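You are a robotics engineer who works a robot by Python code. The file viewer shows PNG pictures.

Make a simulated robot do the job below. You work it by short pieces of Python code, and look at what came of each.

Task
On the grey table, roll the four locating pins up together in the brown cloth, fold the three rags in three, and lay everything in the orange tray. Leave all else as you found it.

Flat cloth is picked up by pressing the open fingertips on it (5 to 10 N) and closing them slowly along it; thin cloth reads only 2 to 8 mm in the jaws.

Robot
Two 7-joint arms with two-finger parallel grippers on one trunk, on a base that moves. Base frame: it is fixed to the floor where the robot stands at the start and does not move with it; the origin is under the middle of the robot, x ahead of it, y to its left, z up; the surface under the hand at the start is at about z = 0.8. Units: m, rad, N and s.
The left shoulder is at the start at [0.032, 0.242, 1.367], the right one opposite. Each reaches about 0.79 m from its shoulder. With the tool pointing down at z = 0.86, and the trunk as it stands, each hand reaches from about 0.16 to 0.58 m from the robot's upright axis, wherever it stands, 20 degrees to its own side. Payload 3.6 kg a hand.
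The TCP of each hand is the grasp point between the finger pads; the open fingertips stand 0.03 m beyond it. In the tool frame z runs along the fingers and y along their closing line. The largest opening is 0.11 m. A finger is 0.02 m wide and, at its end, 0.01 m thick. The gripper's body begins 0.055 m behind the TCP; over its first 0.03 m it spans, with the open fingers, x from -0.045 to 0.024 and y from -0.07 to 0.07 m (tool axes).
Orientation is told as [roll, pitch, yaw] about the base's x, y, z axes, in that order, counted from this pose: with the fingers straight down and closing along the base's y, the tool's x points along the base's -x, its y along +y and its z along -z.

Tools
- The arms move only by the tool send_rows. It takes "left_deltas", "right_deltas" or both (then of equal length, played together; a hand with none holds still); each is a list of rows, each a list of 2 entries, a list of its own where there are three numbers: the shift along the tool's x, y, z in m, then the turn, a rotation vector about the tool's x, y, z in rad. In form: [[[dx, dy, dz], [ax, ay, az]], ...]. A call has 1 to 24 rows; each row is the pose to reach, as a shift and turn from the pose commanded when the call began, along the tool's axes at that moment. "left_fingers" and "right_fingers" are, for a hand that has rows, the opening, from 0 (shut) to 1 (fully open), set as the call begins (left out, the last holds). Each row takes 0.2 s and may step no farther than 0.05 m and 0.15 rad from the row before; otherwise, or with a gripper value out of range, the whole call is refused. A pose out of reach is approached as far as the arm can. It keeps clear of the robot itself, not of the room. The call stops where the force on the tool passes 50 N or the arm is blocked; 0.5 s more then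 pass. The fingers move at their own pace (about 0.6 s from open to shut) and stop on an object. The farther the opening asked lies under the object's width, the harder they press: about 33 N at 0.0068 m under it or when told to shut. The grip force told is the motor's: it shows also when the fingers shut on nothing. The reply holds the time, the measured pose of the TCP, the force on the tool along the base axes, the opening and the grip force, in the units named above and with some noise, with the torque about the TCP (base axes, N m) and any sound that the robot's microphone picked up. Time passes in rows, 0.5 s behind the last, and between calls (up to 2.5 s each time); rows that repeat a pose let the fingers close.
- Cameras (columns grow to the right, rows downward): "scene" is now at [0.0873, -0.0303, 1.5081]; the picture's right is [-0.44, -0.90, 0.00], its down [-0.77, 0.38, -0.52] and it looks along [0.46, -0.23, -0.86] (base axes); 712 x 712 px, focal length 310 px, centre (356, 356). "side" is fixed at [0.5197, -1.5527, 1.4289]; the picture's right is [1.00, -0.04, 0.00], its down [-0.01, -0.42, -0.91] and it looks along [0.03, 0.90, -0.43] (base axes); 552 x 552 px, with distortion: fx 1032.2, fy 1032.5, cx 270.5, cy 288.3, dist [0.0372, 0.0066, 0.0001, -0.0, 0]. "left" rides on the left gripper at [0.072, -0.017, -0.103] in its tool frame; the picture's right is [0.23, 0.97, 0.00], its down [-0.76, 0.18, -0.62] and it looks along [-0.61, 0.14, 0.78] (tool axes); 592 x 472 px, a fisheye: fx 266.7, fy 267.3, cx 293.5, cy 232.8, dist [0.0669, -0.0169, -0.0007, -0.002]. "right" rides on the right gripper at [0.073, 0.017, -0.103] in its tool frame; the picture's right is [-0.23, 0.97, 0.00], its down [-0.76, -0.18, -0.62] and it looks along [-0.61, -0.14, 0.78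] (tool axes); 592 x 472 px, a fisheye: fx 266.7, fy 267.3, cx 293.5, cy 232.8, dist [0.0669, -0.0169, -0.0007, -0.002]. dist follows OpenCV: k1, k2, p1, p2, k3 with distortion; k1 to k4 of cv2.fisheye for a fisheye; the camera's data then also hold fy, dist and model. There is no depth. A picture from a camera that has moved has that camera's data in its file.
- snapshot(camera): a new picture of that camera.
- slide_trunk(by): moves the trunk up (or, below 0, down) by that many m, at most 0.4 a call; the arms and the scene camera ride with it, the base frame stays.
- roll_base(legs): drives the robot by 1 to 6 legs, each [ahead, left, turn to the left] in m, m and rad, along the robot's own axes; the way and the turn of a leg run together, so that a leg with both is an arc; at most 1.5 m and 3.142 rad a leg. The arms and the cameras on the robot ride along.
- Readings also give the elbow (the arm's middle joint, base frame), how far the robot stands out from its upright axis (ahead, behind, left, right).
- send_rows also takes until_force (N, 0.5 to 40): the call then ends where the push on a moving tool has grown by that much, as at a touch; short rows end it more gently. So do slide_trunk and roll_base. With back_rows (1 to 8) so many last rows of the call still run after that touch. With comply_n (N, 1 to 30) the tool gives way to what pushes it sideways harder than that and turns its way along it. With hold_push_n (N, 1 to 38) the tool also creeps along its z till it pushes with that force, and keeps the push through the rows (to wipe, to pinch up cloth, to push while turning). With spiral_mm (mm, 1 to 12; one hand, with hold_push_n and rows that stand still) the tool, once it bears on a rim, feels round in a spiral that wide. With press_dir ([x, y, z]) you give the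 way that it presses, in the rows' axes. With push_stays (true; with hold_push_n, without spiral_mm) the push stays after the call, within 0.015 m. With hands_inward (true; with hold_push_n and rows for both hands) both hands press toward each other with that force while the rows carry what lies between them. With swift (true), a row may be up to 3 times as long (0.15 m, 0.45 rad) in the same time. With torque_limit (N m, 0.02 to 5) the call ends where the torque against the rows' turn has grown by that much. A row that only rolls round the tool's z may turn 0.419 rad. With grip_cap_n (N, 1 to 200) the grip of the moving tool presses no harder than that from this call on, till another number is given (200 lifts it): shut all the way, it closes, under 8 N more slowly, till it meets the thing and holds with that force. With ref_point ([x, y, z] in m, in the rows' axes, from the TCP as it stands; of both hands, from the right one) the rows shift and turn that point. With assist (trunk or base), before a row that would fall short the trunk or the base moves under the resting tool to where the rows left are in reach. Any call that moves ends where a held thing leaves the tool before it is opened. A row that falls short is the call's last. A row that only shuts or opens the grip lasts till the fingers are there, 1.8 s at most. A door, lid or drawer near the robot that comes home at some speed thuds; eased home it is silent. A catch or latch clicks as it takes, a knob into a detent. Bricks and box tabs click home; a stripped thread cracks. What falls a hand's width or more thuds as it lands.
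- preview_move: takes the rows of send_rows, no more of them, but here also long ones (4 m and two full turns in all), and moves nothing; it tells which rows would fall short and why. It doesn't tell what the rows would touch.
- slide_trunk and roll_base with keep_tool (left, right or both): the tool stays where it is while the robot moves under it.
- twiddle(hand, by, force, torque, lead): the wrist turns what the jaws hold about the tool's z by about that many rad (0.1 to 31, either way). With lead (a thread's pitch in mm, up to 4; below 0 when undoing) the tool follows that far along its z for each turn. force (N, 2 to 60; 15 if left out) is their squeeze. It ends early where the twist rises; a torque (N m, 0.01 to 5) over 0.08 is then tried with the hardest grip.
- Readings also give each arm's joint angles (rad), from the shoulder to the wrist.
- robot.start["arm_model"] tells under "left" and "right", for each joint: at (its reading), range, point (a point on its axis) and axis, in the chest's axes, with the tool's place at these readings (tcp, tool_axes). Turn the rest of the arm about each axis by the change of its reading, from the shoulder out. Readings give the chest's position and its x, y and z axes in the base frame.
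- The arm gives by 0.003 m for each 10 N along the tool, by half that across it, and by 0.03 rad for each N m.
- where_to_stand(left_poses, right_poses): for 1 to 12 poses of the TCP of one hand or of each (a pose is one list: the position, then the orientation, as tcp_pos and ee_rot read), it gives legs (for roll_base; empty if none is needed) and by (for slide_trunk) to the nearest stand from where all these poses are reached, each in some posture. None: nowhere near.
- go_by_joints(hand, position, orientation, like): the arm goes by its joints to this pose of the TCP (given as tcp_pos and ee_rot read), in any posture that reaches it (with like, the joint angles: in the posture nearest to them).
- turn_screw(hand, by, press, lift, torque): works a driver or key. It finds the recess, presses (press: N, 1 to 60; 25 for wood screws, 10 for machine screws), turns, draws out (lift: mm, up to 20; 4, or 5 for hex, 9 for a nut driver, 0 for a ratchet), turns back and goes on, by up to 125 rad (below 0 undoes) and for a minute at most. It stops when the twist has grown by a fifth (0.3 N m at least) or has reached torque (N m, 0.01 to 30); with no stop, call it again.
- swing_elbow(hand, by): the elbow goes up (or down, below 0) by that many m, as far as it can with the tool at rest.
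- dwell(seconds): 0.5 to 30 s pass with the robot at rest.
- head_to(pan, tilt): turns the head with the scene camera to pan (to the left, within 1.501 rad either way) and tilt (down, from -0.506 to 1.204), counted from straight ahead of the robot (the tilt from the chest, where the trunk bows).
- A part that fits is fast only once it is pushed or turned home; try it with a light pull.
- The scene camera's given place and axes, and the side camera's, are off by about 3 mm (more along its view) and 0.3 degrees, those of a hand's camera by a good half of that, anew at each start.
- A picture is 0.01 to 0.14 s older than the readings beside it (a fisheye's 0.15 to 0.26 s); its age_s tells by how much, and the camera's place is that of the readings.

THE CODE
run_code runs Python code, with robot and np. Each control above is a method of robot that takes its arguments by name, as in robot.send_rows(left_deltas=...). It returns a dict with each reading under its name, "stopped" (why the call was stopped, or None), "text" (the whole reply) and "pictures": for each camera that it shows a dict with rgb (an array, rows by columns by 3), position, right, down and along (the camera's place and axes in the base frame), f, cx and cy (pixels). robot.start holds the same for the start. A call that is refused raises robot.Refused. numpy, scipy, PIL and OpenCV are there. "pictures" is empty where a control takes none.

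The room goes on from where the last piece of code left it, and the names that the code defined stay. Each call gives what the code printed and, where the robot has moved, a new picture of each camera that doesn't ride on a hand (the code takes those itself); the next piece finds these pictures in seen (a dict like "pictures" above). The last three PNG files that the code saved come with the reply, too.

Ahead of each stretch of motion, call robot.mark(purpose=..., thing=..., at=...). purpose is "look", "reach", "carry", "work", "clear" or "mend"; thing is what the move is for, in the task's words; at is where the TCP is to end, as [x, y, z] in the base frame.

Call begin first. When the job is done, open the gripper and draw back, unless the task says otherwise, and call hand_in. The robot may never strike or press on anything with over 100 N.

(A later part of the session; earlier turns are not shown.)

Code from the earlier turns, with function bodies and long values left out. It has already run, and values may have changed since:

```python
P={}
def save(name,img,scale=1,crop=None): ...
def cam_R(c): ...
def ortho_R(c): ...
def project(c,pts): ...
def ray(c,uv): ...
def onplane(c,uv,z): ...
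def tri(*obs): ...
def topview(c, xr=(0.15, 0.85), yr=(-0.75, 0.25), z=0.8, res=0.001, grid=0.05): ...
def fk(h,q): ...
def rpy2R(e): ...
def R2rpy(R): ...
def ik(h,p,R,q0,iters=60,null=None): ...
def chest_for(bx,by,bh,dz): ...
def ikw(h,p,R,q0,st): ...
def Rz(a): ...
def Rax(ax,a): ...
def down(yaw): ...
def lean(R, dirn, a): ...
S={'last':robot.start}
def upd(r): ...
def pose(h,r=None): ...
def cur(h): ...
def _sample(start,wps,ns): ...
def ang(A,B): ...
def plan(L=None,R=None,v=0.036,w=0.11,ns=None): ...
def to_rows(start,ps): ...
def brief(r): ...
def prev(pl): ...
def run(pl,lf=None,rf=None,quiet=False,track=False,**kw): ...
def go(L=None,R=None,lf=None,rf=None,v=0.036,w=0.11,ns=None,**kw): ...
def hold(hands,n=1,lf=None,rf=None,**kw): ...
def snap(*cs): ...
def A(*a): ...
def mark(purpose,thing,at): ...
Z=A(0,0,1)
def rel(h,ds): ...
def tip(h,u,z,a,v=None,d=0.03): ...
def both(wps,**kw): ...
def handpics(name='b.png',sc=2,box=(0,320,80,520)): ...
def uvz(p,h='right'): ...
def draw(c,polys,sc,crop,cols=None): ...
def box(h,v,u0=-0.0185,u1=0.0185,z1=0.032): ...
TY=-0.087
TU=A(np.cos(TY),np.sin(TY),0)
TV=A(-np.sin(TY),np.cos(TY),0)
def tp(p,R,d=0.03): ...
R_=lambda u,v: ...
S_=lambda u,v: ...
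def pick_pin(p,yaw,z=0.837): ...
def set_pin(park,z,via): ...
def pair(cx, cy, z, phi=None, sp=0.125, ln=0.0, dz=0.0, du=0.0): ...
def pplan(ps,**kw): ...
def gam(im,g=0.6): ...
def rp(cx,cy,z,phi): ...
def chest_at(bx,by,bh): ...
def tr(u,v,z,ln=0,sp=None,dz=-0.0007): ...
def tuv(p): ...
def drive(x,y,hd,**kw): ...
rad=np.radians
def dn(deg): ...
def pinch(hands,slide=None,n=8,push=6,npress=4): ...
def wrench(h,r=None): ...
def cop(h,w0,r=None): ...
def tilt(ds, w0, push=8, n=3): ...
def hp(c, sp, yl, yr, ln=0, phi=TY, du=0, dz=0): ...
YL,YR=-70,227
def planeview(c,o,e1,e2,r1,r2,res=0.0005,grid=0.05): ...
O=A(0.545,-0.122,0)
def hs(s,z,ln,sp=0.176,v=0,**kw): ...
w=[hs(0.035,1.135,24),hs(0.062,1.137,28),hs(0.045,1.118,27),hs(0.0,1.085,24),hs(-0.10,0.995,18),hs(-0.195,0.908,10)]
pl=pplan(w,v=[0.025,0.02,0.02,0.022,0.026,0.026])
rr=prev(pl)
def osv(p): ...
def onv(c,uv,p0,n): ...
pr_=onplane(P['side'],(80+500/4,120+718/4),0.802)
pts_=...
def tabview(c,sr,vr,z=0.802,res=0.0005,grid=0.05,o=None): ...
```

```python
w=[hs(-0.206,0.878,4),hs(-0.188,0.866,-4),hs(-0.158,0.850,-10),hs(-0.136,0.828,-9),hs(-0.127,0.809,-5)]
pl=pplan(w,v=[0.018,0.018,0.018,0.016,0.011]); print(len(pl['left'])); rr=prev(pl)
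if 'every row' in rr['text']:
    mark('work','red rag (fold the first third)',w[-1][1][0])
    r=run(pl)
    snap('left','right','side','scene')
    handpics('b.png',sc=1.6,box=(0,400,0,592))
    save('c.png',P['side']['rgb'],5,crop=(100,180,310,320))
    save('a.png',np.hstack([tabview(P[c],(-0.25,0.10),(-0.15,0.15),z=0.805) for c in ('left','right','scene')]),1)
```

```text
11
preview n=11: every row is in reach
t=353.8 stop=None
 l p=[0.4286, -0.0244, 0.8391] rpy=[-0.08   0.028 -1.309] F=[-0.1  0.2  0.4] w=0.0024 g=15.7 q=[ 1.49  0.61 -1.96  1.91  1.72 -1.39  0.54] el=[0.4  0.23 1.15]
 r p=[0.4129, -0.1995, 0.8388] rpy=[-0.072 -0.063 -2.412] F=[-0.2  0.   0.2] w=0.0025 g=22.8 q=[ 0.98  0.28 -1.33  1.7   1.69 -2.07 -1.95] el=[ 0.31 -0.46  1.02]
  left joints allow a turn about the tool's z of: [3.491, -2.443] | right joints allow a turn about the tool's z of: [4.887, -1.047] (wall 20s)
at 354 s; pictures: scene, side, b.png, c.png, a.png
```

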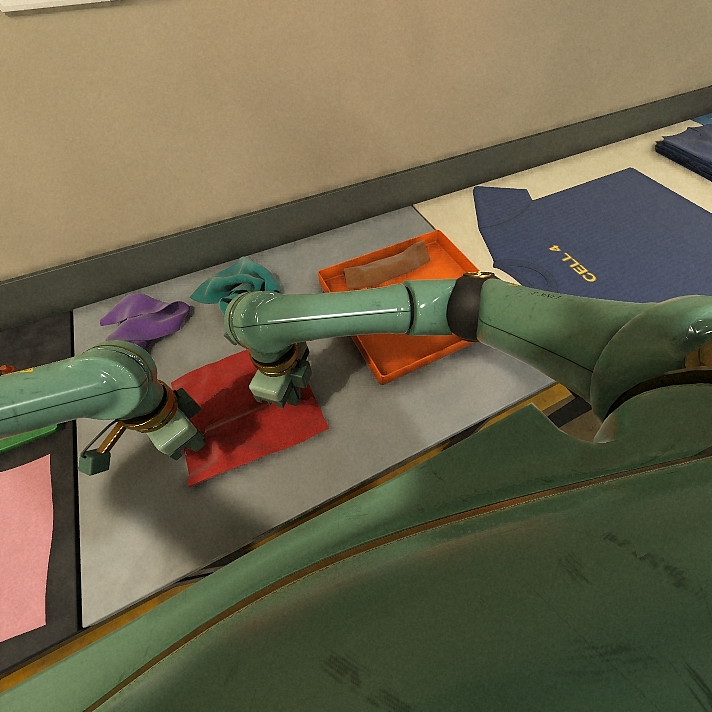

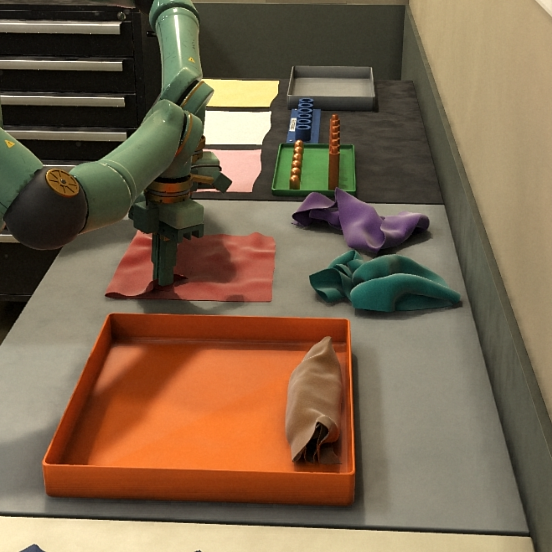

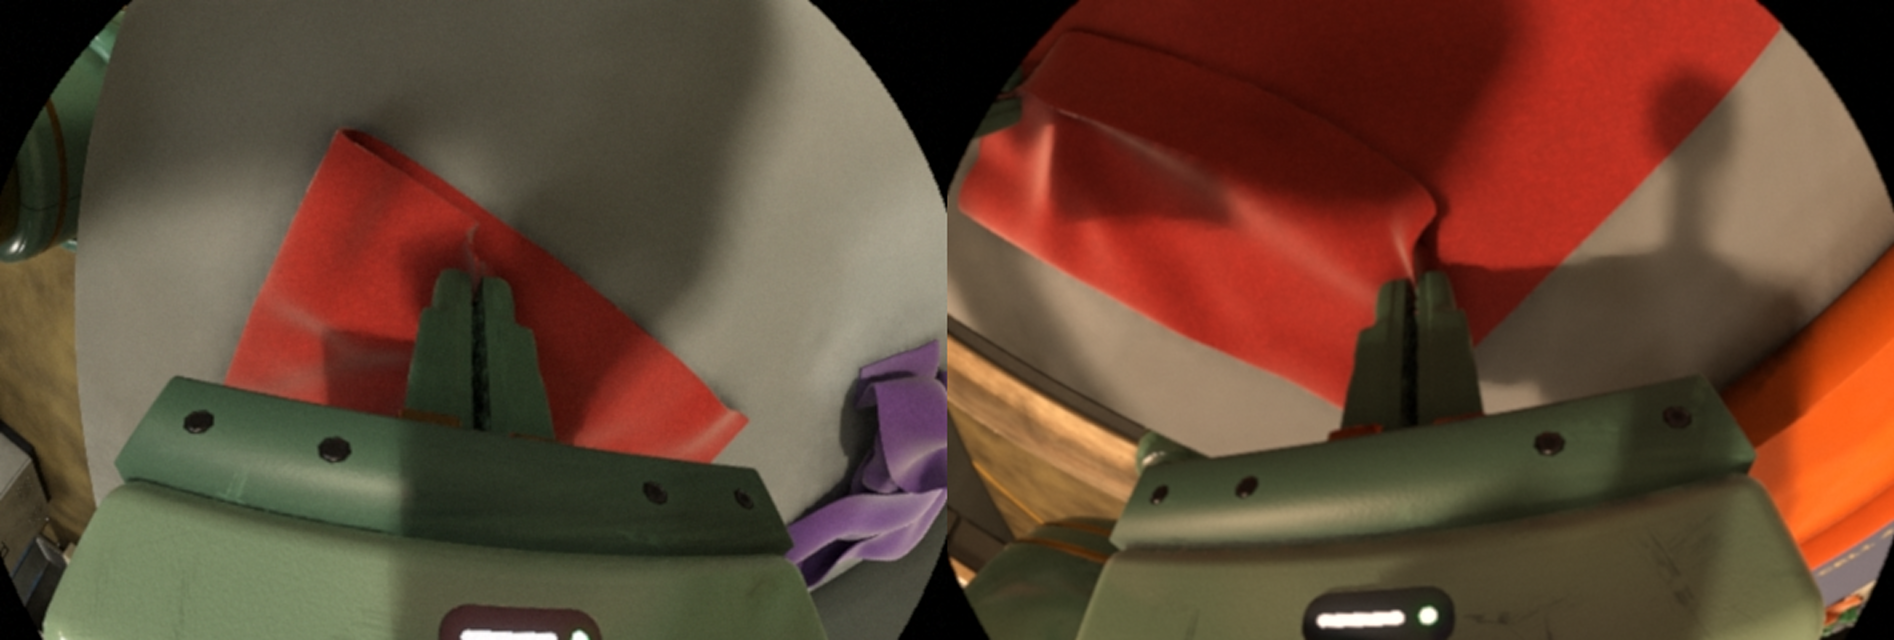

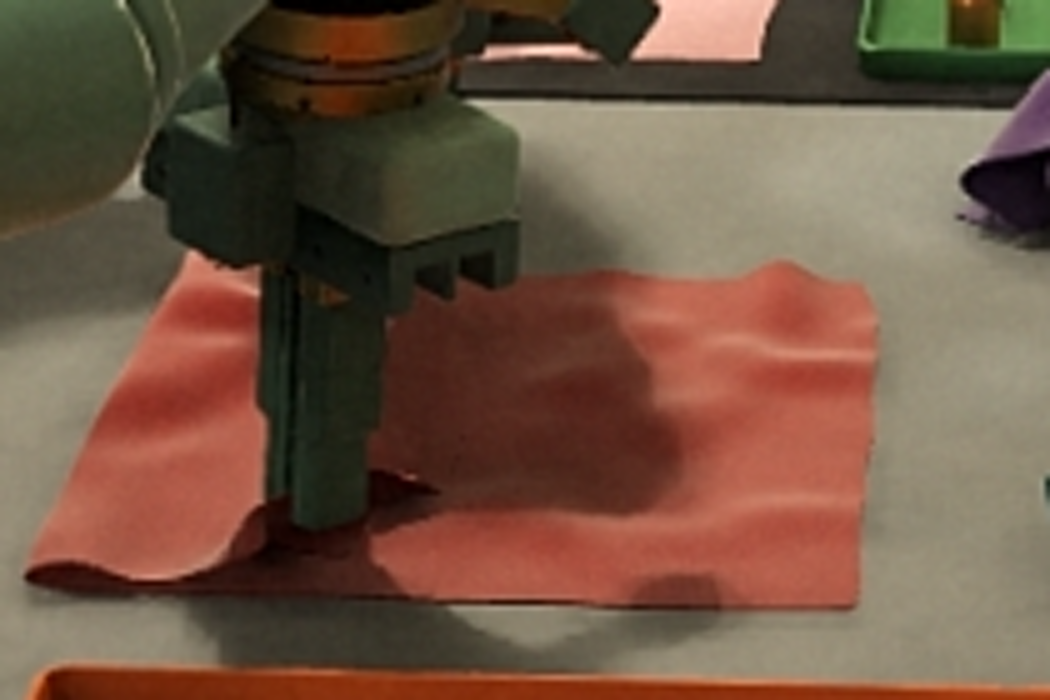

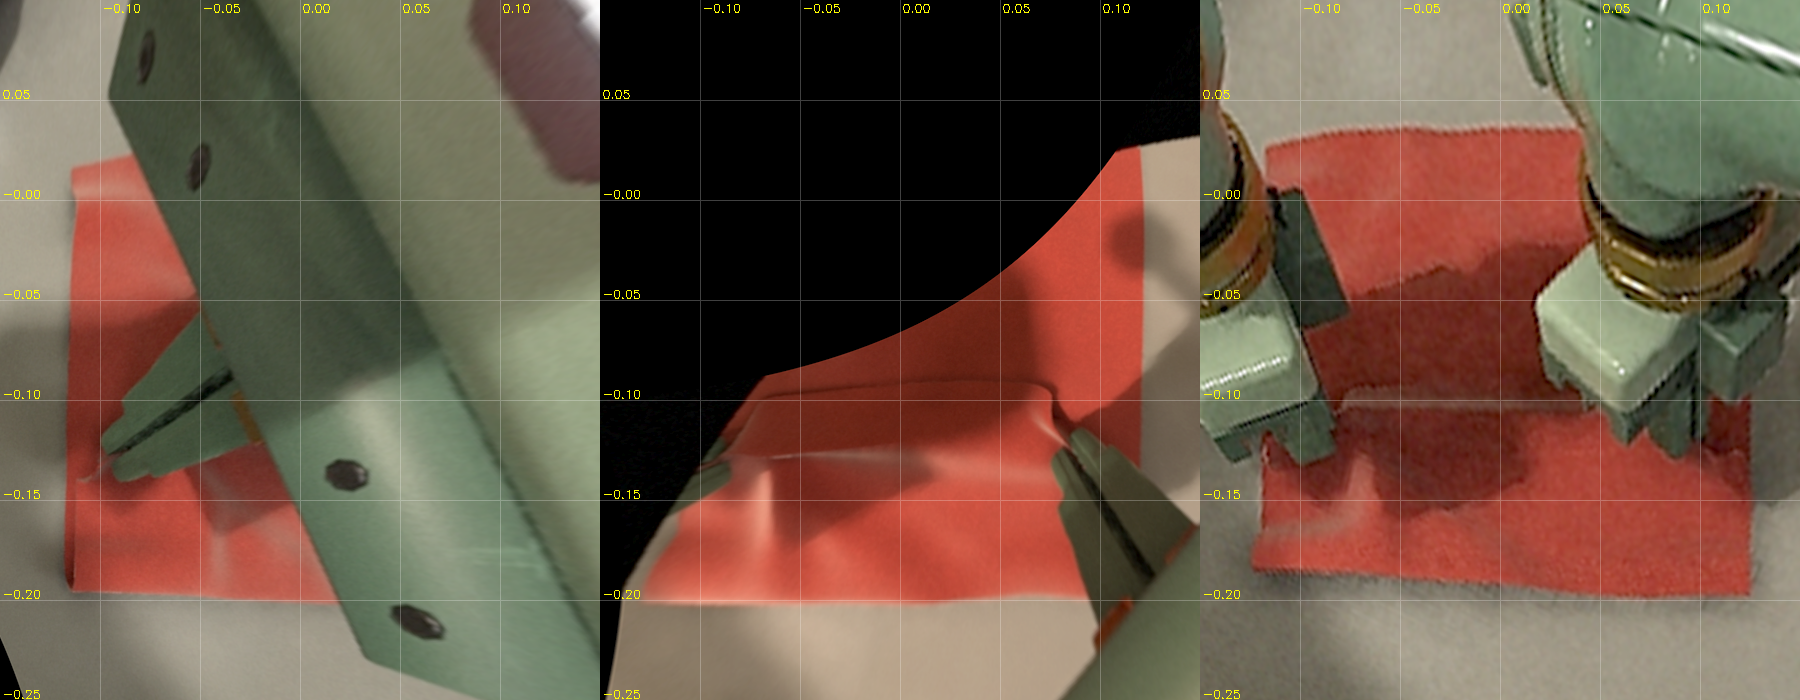

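```python
def tipof(h): p,R_=cur(h); return p+0.03*R_[:,2]
def flat(vv_): v_=np.array(vv_,float); v_[2]=0; return v_/np.linalg.norm(v_)
LL=[];RRr=[]
for h,lst,y in (('left',LL,YL),('right',RRr,YR)):
    t0=tipof(h); e=flat(cur(h)[1][:,1]); Rv=down(TY+rad(y)); t0[2]=0.808
    lst+= [tp(t0+0.016*e,Rv),tp(t0+0.024*e+0.010*Z,Rv),tp(t0+0.030*e+0.025*TU+0.04*Z,Rv)]
pl=plan(LL,RRr,v=[0.008,0.008,0.02]); rr=prev(pl)
mark('clear','red rag (first third)',RRr[-1][0])
r=run(pl,lf=0.04,rf=0.04)
snap('left','right','side','scene')
handpics('b.png',sc=1.6,box=(0,400,0,592))
save('c.png',P['side']['rgb'],5,crop=(100,180,310,320))
save('a.png',np.hstack([tabview(P[c],(-0.25,0.10),(-0.15,0.15),z=0.803) for c in ('left','right','scene')]),1)
```

```text
preview n=7: every row is in reach
t=355.6 stop=None
 l p=[0.4802, -0.0177, 0.8783] rpy=[ 0.    -0.004 -1.308] F=[0.4 0.4 0. ] w=0.0404 g=0.0 q=[ 1.58  0.64 -1.91  1.86  1.77 -1.43  0.46] el=[0.4  0.24 1.18]
 r p=[0.4549, -0.2236, 0.8784] rpy=[-0.003 -0.005 -2.414] F=[-0.3  0.1  0.4] w=0.0405 g=0.1 q=[ 1.07  0.33 -1.27  1.71  1.73 -2.12 -1.98] el=[ 0.32 -0.48  1.04]
  left joints allow a turn about the tool's z of: [3.491, -2.618] | right joints allow a turn about the tool's z of: [5.061, -1.047] (wall 7s)
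at 356 s; pictures: scene, side, b.png, c.png, a.png
```

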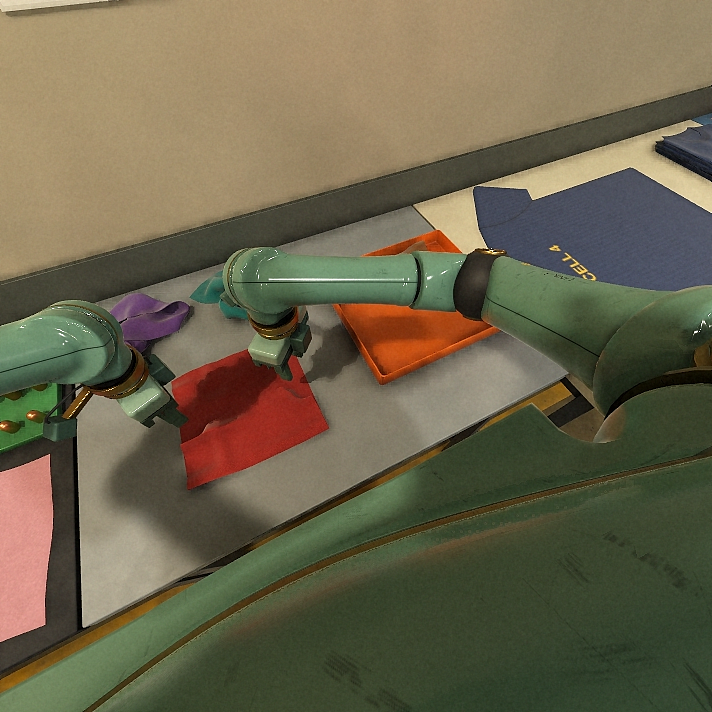

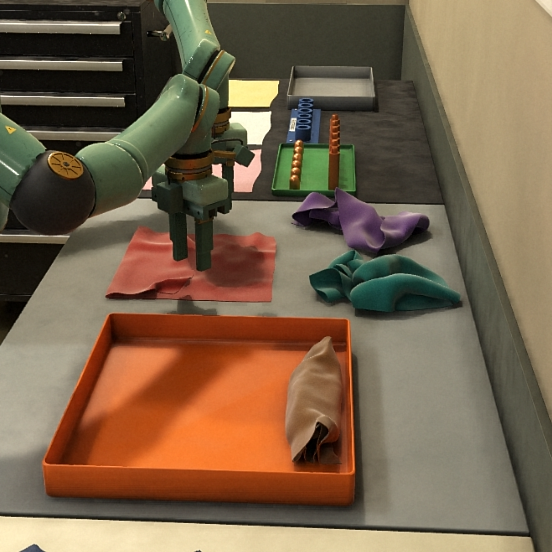

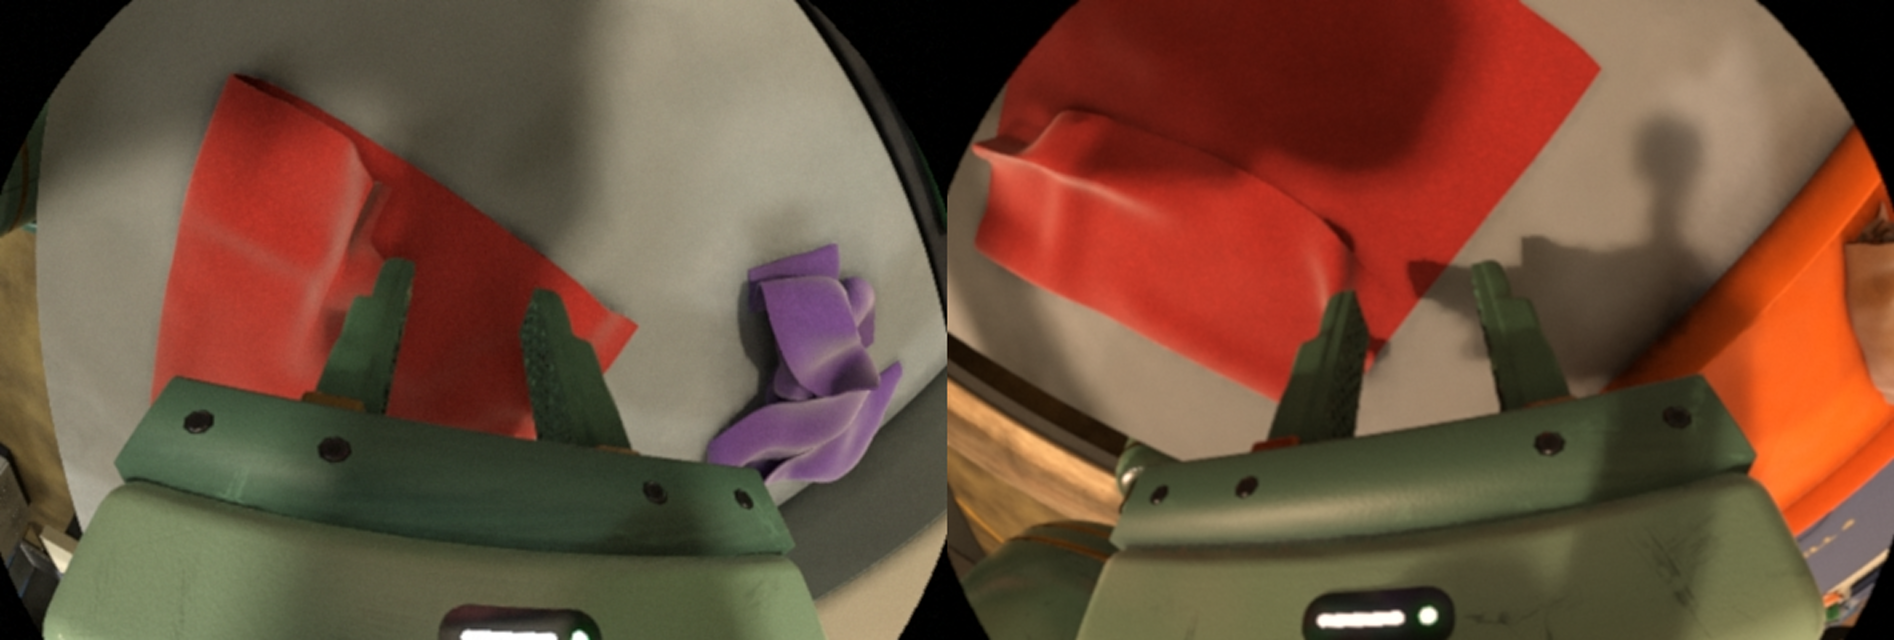

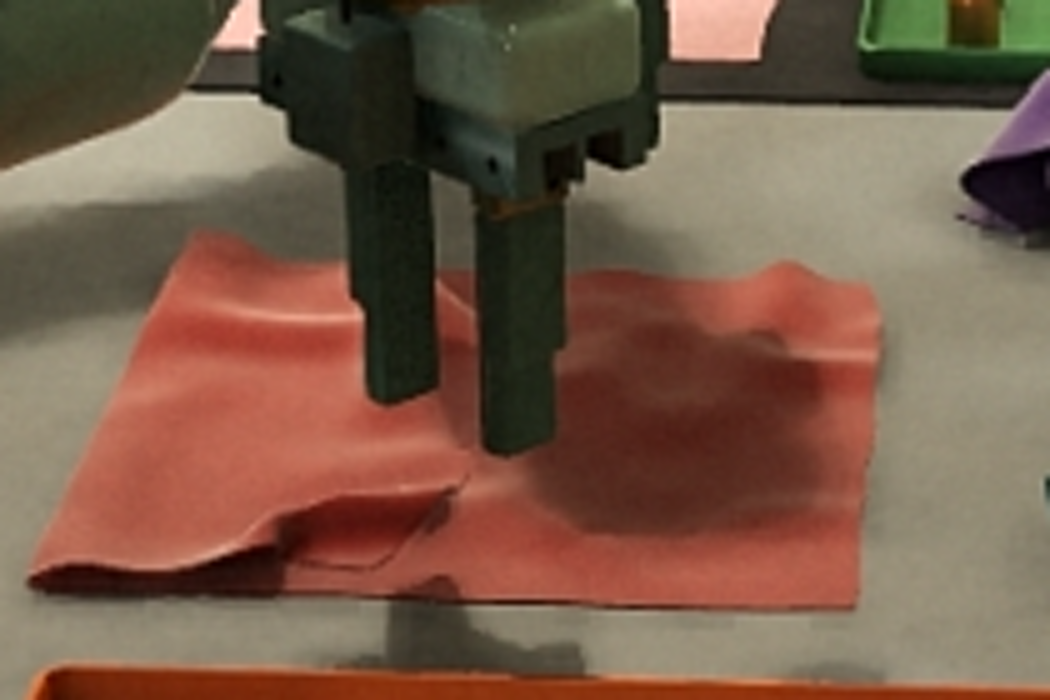

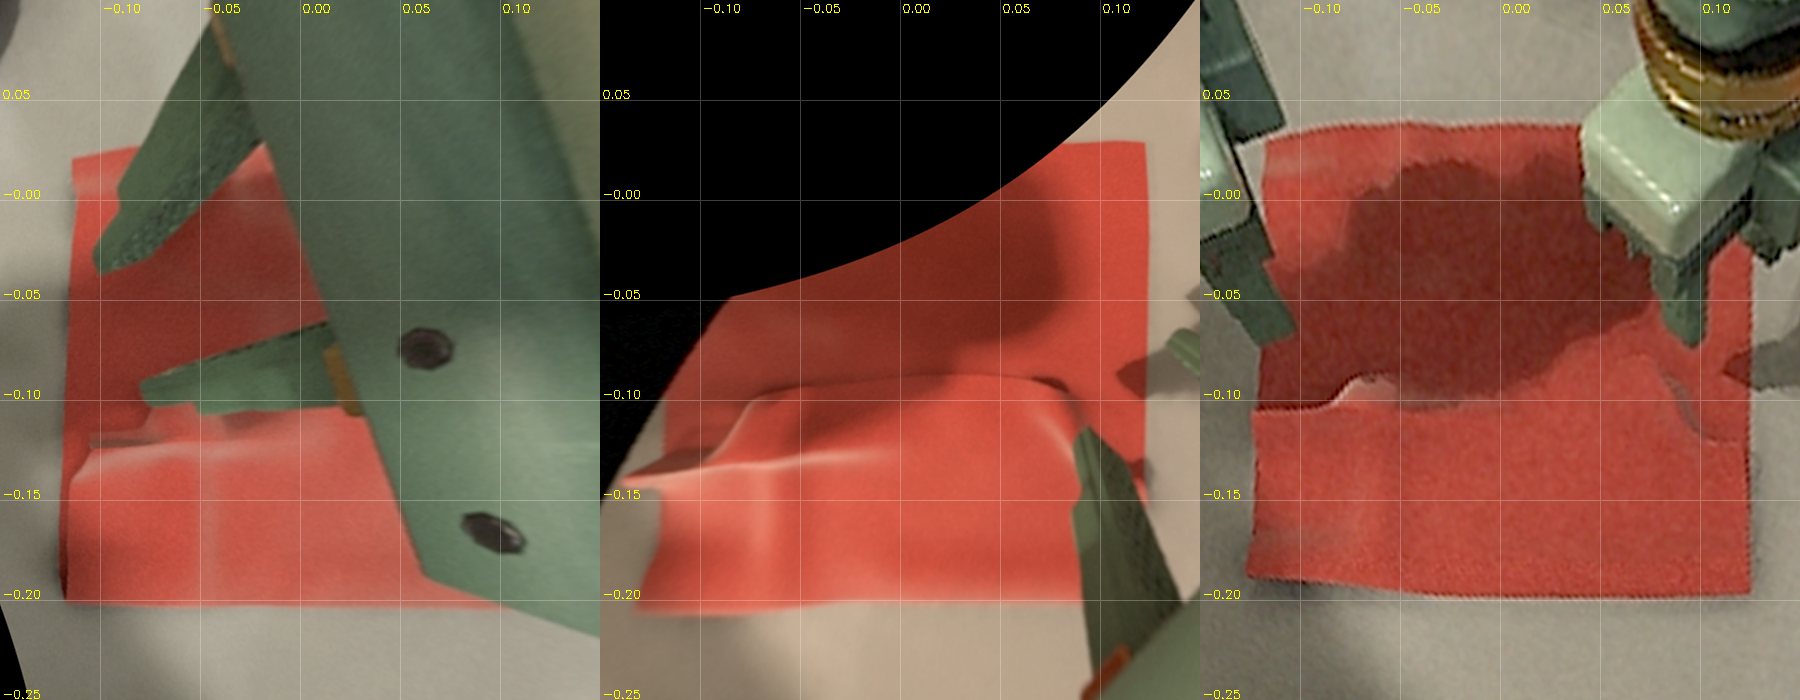

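```python
def svp(s,v,z): return O+s*TU+v*TV+z*Z
def fing(pt,R_,side,wd):
    # pose that puts the middle of one fingertip (side=+1: tool +y) at pt
    return tp(np.array(pt)-side*(wd/2+0.005)*R_[:,1],R_)
Rl=down(TY+rad(-75)); Rr=down(TY+rad(222))
L=[fing(svp(-0.116,0.050,0.825),Rl,-1,0.04),fing(svp(-0.119,0.042,0.8035),Rl,-1,0.04),fing(svp(-0.116,0.075,0.803),Rl,-1,0.04),fing(svp(-0.112,0.104,0.803),Rl,-1,0.04),fing(svp(-0.108,0.108,0.822),Rl,-1,0.04)]
R=[fing(svp(-0.113,-0.097,0.825),Rr,-1,0.04),fing(svp(-0.113,-0.098,0.8025),Rr,-1,0.04)]+[fing(svp(-0.113,-0.098,0.8023),Rr,-1,0.04)]*2+[fing(svp(-0.111,-0.098,0.822),Rr,-1,0.04)]
pl=plan(L,R,v=[0.025,0.011,0.012,0.012,0.015]); print(len(pl['left'])); rr=prev(pl)
mark('work','red rag (smooth the first third)',L[3][0])
r=run(pl)
snap('left','right','side','scene')
handpics('b.png',sc=1.6,box=(0,400,0,592))
save('c.png',P['side']['rgb'],5,crop=(100,180,310,320))
save('a.png',np.hstack([tabview(P[c],(-0.25,0.10),(-0.15,0.15),z=0.803) for c in ('left','right','scene')]),1)
```

```text
14
preview n=14: every row is in reach
t=358.8 stop=None
 l p=[0.4715, -0.0009, 0.8522] rpy=[-0.003 -0.003 -1.395] F=[ 0.4  0.5 -0.1] w=0.0404 g=0.1 q=[ 1.51  0.68 -1.92  1.86  1.69 -1.39  0.35] el=[0.39 0.25 1.16]
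 r p=[0.4399, -0.2308, 0.8519] rpy=[-0.005 -0.007 -2.497] F=[-0.1  0.   0.3] w=0.0405 g=0.0 q=[ 1.    0.36 -1.29  1.74  1.64 -2.06 -1.92] el=[ 0.31 -0.49  1.03]
  left joints allow a turn about the tool's z of: [3.316, -2.618] | right joints allow a turn about the tool's z of: [4.887, -1.047] (wall 12s)
at 359 s; pictures: scene, side, b.png, c.png, a.png
```

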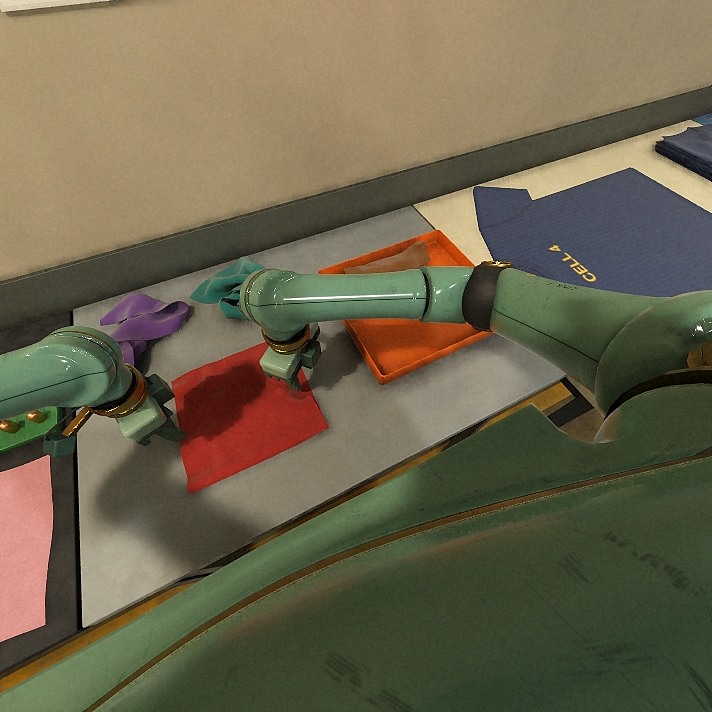

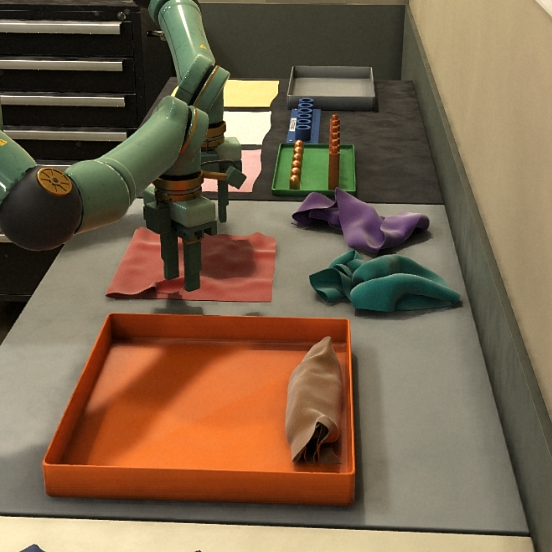

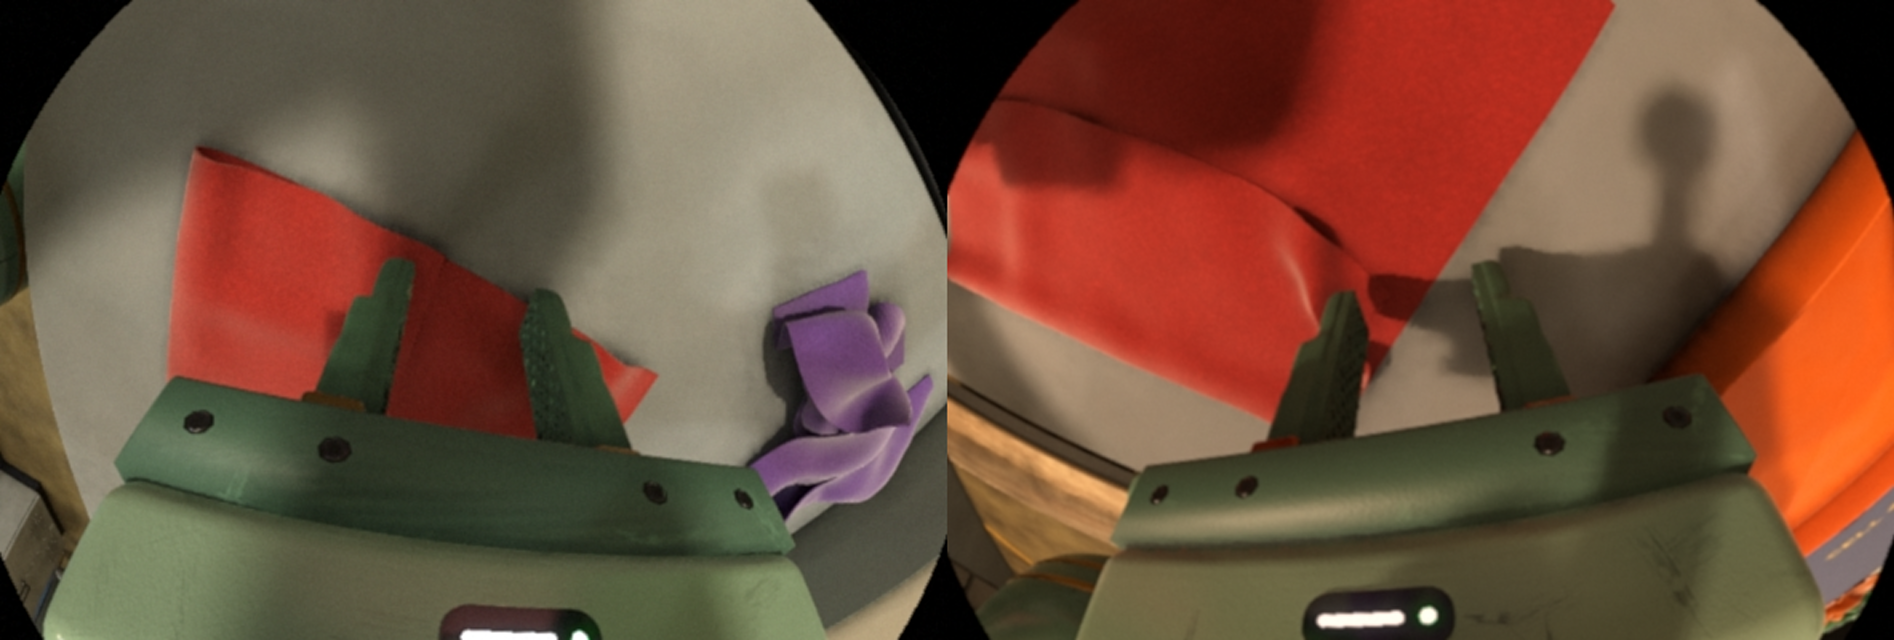

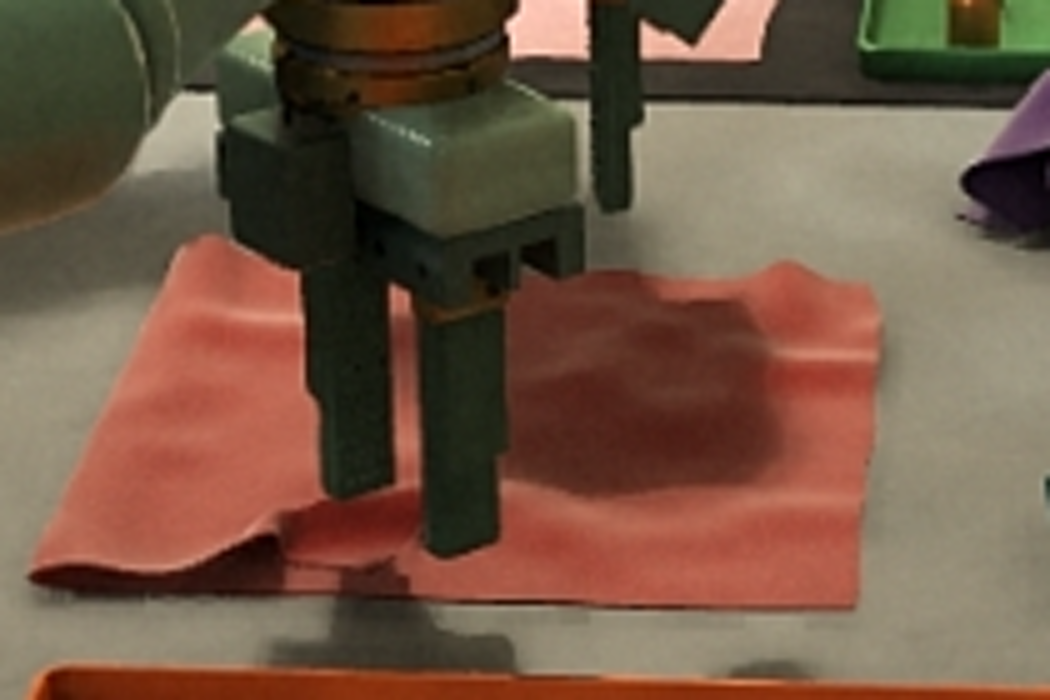

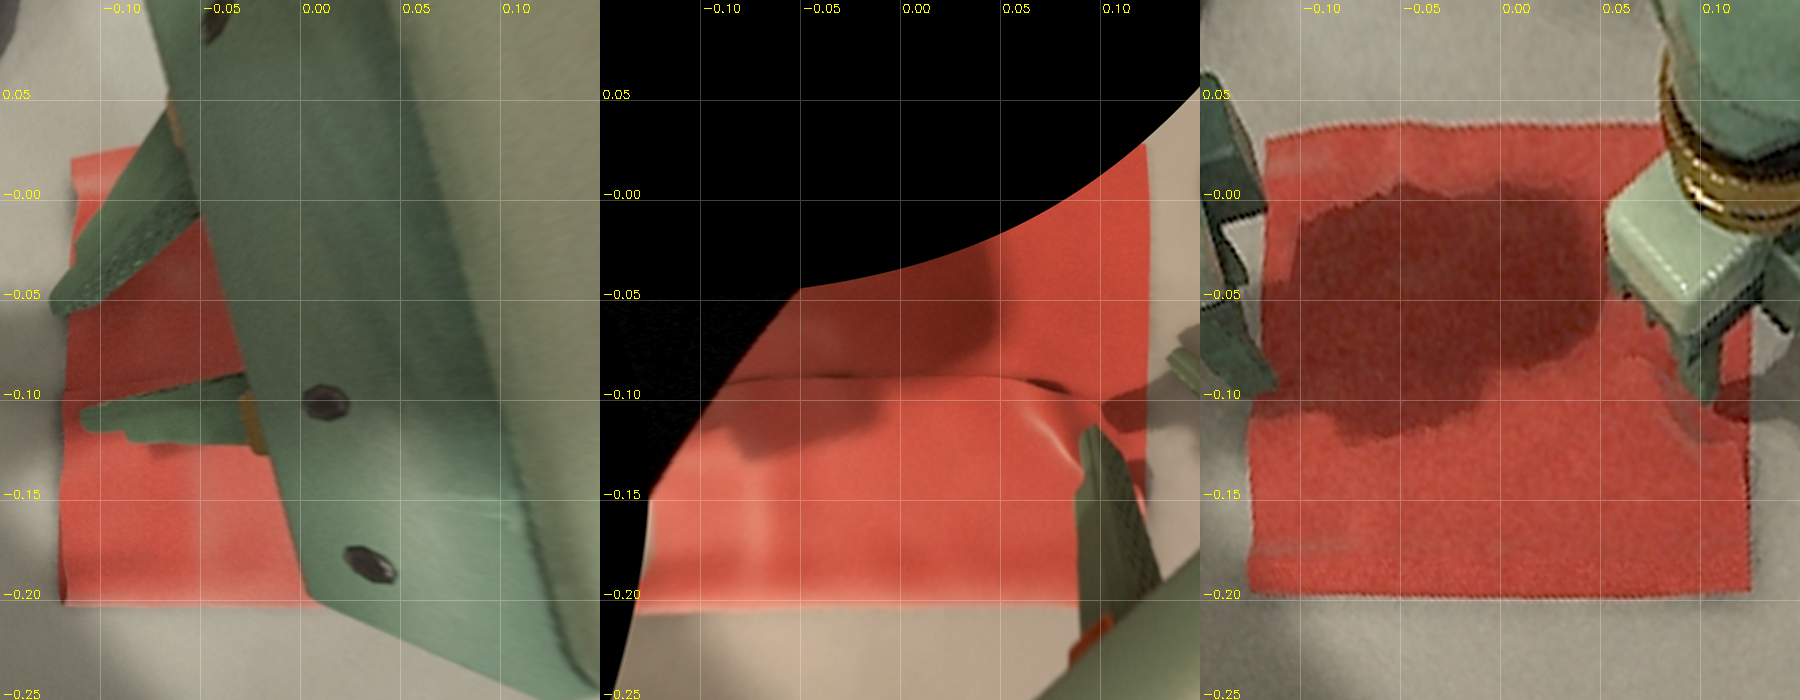

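```python
Rr=down(TY+rad(142)); Rl=down(TY+rad(-80))
L=[fing(svp(-0.113,0.100,0.818),Rl,-1,0.04),fing(svp(-0.115,0.098,0.8018),Rl,-1,0.04),fing(svp(-0.115,0.098,0.8017),Rl,-1,0.04),fing(svp(-0.115,0.098,0.8017),Rl,-1,0.04),tp(svp(-0.08,0.100,0.832),down(TY+rad(-84))),tp(svp(-0.006,0.098,0.822),down(TY-np.pi/2))]
R=[fing(svp(-0.098,-0.053,0.823),down(TY+rad(150)),1,0.04),fing(svp(-0.096,-0.049,0.8042),Rr,1,0.04),fing(svp(-0.113,-0.079,0.804),Rr,1,0.04),fing(svp(-0.133,-0.112,0.804),Rr,1,0.04),tp(svp(-0.09,-0.103,0.835),down(TY+rad(125))),tp(svp(0.002,-0.106,0.822),down(TY+np.pi/2))]
pl=plan(L,R,v=[0.025,0.011,0.012,0.013,0.02,0.03],w=0.14); print(len(pl['left'])); rr=prev(pl)
mark('work','red rag (smooth the first third)',R[3][0])
k=len(plan(L[:4],R[:4],v=[0.025,0.011,0.012,0.013],w=0.14)['left'])
run({h:p[:k] for h,p in pl.items()},track=True,quiet=True)
mark('reach','red rag (far corners)',R[-1][0]-0.02*Z)
r=run({h:p[k:] for h,p in pl.items()})
snap('left','right','side','scene')
handpics('b.png',sc=1.6,box=(0,400,0,592))
save('c.png',P['side']['rgb'],5,crop=(100,180,310,320))
save('a.png',np.hstack([tabview(P[c],(-0.25,0.10),(-0.15,0.15),z=0.802) for c in ('left','right','scene')]),1)
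```

```text
28
preview n=28: every row is in reach
t=365.2 stop=None
 l p=[0.5475, -0.0243, 0.8525] rpy=[-0.003 -0.005 -1.655] F=[ 0.2  0.3 -0.1] w=0.0404 g=0.0 q=[ 1.5   0.52 -1.85  1.5   1.83 -1.41 -0.13] el=[0.41 0.2  1.15]
 r p=[0.5361, -0.229, 0.8513] rpy=[0.002 0.    1.476] F=[-0.3  0.   0.2] w=0.0405 g=0.0 q=[ 1.13  0.2  -1.26  1.28  1.61 -1.92  0.05] el=[ 0.34 -0.44  1.06]
  left joints allow a turn about the tool's z of: [2.793, -3.316] | right joints allow a turn about the tool's z of: [2.967, -2.967] (wall 5s)
at 365 s; pictures: scene, side, b.png, c.png, a.png
```

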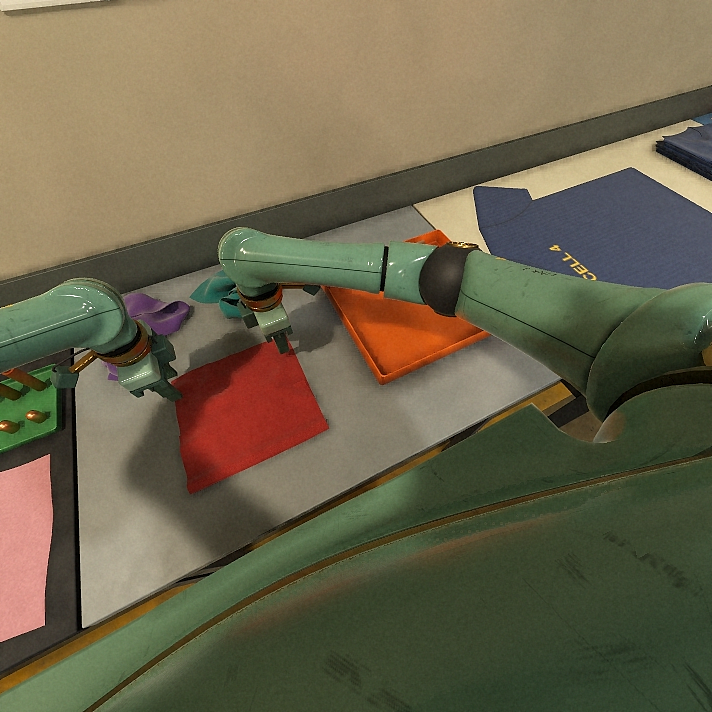

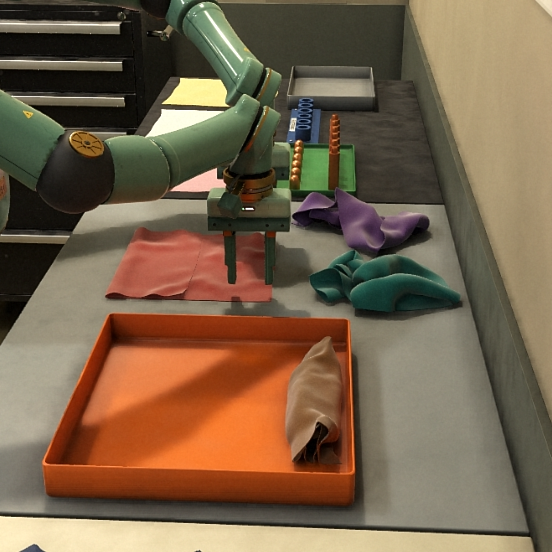

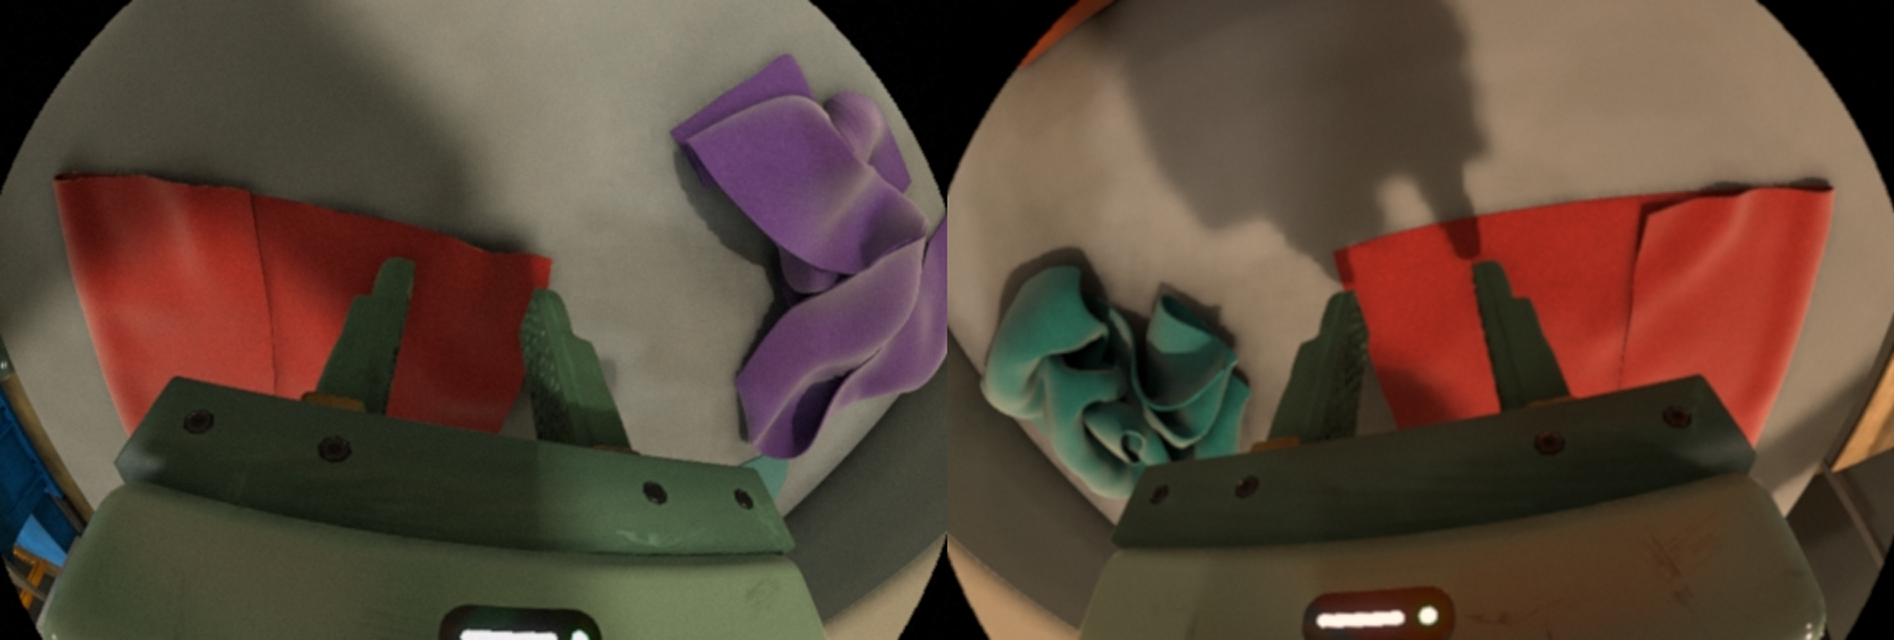

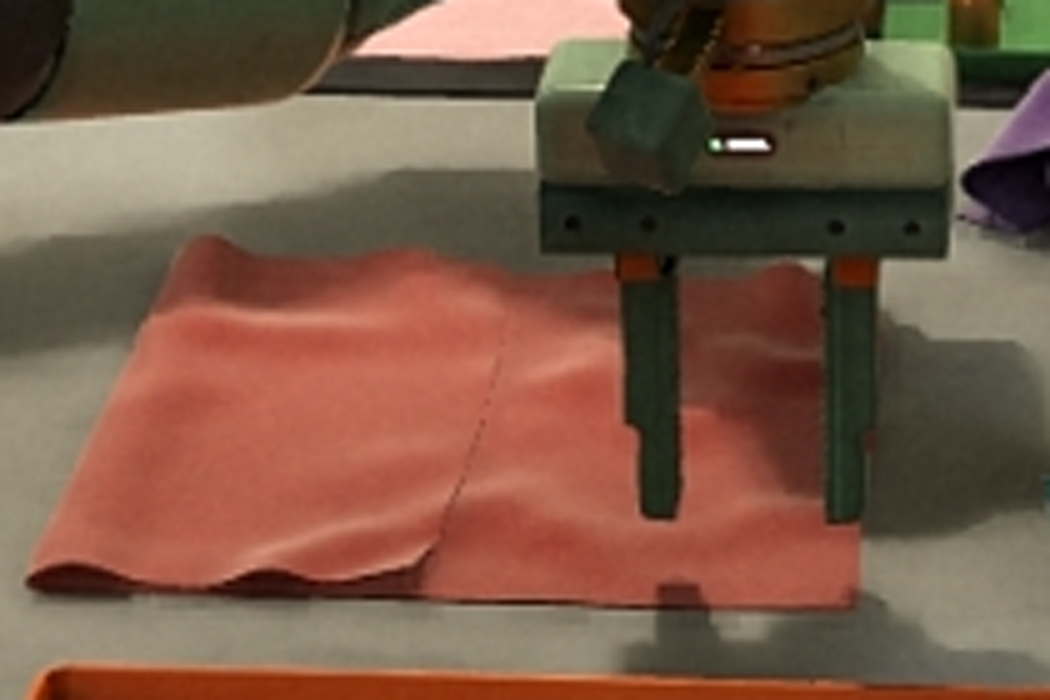

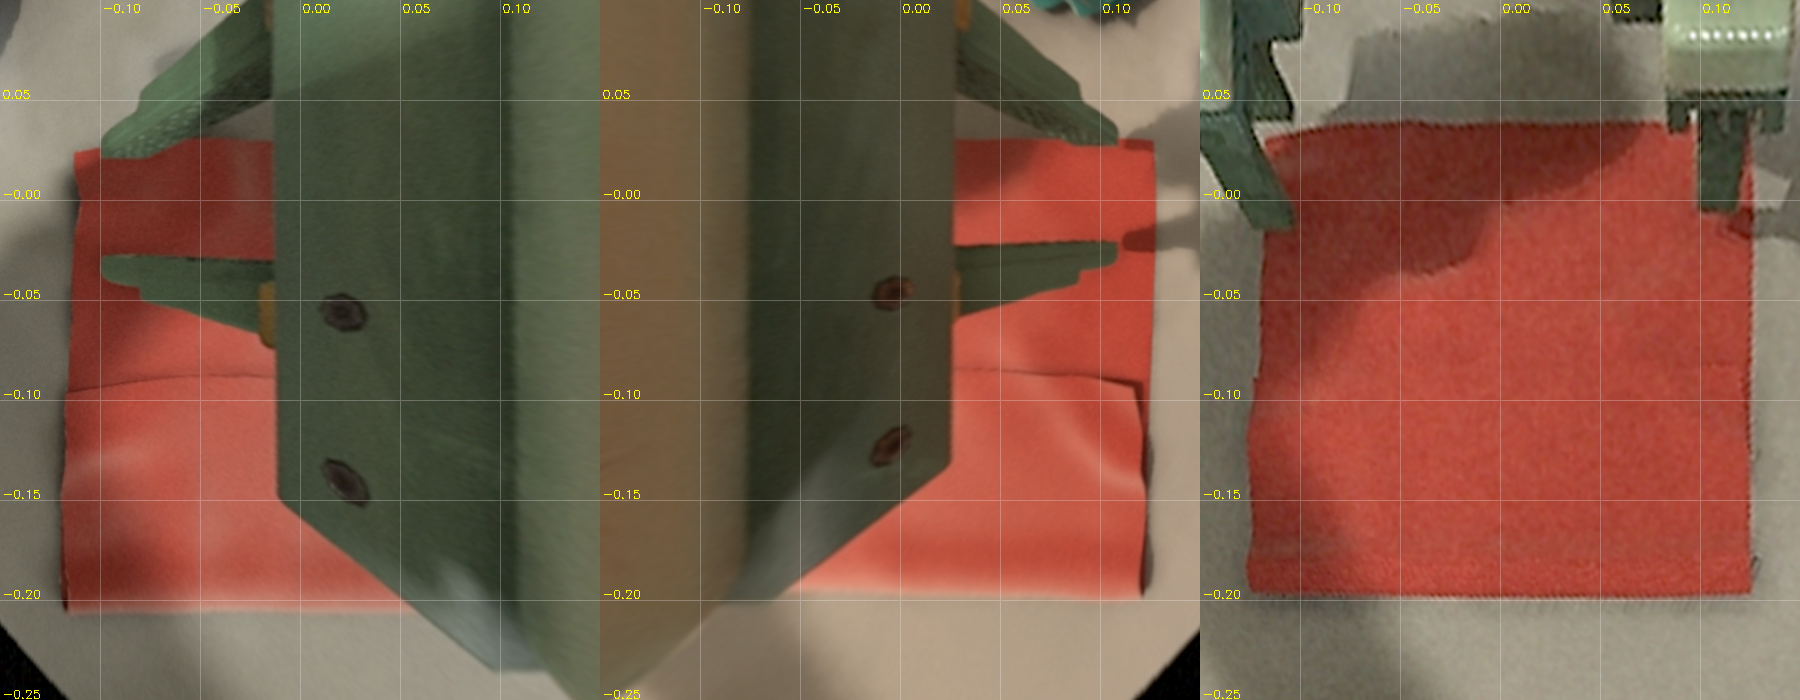

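```python
RLt=down(TY-np.pi/2); RRt=down(TY+np.pi/2)
def tx(R_,d): return Rax(R_[:,0],d)@R_
def press_pinch(hands,push=8,cap=14,tol=0.55,close=True):
    w0={h:wrench(h) for h in hands}
    r=hold(hands,4,hold_push_n=push,quiet=True)
    o={h:cop(h,w0[h]) for h in hands}; print('pressed',{h:(np.round(o[h],4).tolist(),float(np.round(pose(h)[0][2],4)),r[h+'_ee_rot']) for h in hands})
    for it in range(3):
        ds={}
        for h in hands:
            half=S['last'][h+'_grip_width']/2+0.005; f_=o[h][0]/half
            if abs(f_)>tol or o[h][2]<0.6*push: ds[h]=(-np.sign(f_)*(0.02 if abs(f_)>0.9 else 0.011)) if o[h][2]>2 else 0.0
        if not ds: break
        o.update(tilt(ds,w0,push))
    ok=all(abs(o[h][0]/(S['last'][h+'_grip_width']/2+0.005))<=tol+0.1 and o[h][2]>0.5*push for h in hands)
    if not ok: print('NOT balanced',o); return None
    if close: return hold(hands,1,lf=0 if 'left' in hands else None,rf=0 if 'right' in hands else None,hold_push_n=push,grip_cap_n=cap)
r=go(L=[tp(svp(0.002,0.098,0.8035),tx(RLt,0.008))],R=[tp(svp(0.005,-0.109,0.8042),RRt)],v=0.008,quiet=True)
mark('work','red rag (pinch the far corners)',svp(0.005,-0.109,0.831))
r=press_pinch(('left','right'))
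snap('left','right','side')
handpics('b.png',sc=2,box=(60,330,100,540))
save('c.png',P['side']['rgb'],5,crop=(100,180,310,320))
```

```text
pressed {'left': ([-0.004, -0.005, 8.0], 0.8299, [-0.007, -0.003, -1.654]), 'right': ([0.0201, -0.0004, 7.8], 0.8297, [0.002, -0.002, 1.487])}
tilt {'right': np.float64(-0.011)} {'right': [-0.0096, -0.0042, 7.5]} {'right': (0.8297, [0.011, 0.0, 1.488])} 368.3
t=371.1 stop=None
 l p=[0.5558, -0.0258, 0.8299] rpy=[-0.009 -0.004 -1.66 ] F=[-1.8  1.1  9.7] w=0.0027 g=13.6 q=[ 1.45  0.48 -1.84  1.4   1.81 -1.38 -0.2 ] el=[0.41 0.19 1.14]
 r p=[0.5407, -0.2297, 0.8297] rpy=[0.009 0.002 1.491] F=[-0.9 -1.1  7.2] w=0.0026 g=13.6 q=[ 1.1   0.17 -1.26  1.19  1.56 -1.86 -0.05] el=[ 0.34 -0.43  1.05]
  left joints allow a turn about the tool's z of: [2.793, -3.491] | right joints allow a turn about the tool's z of: [2.967, -2.793] (wall 16s)
at 371 s; pictures: scene, side, b.png, c.png
```

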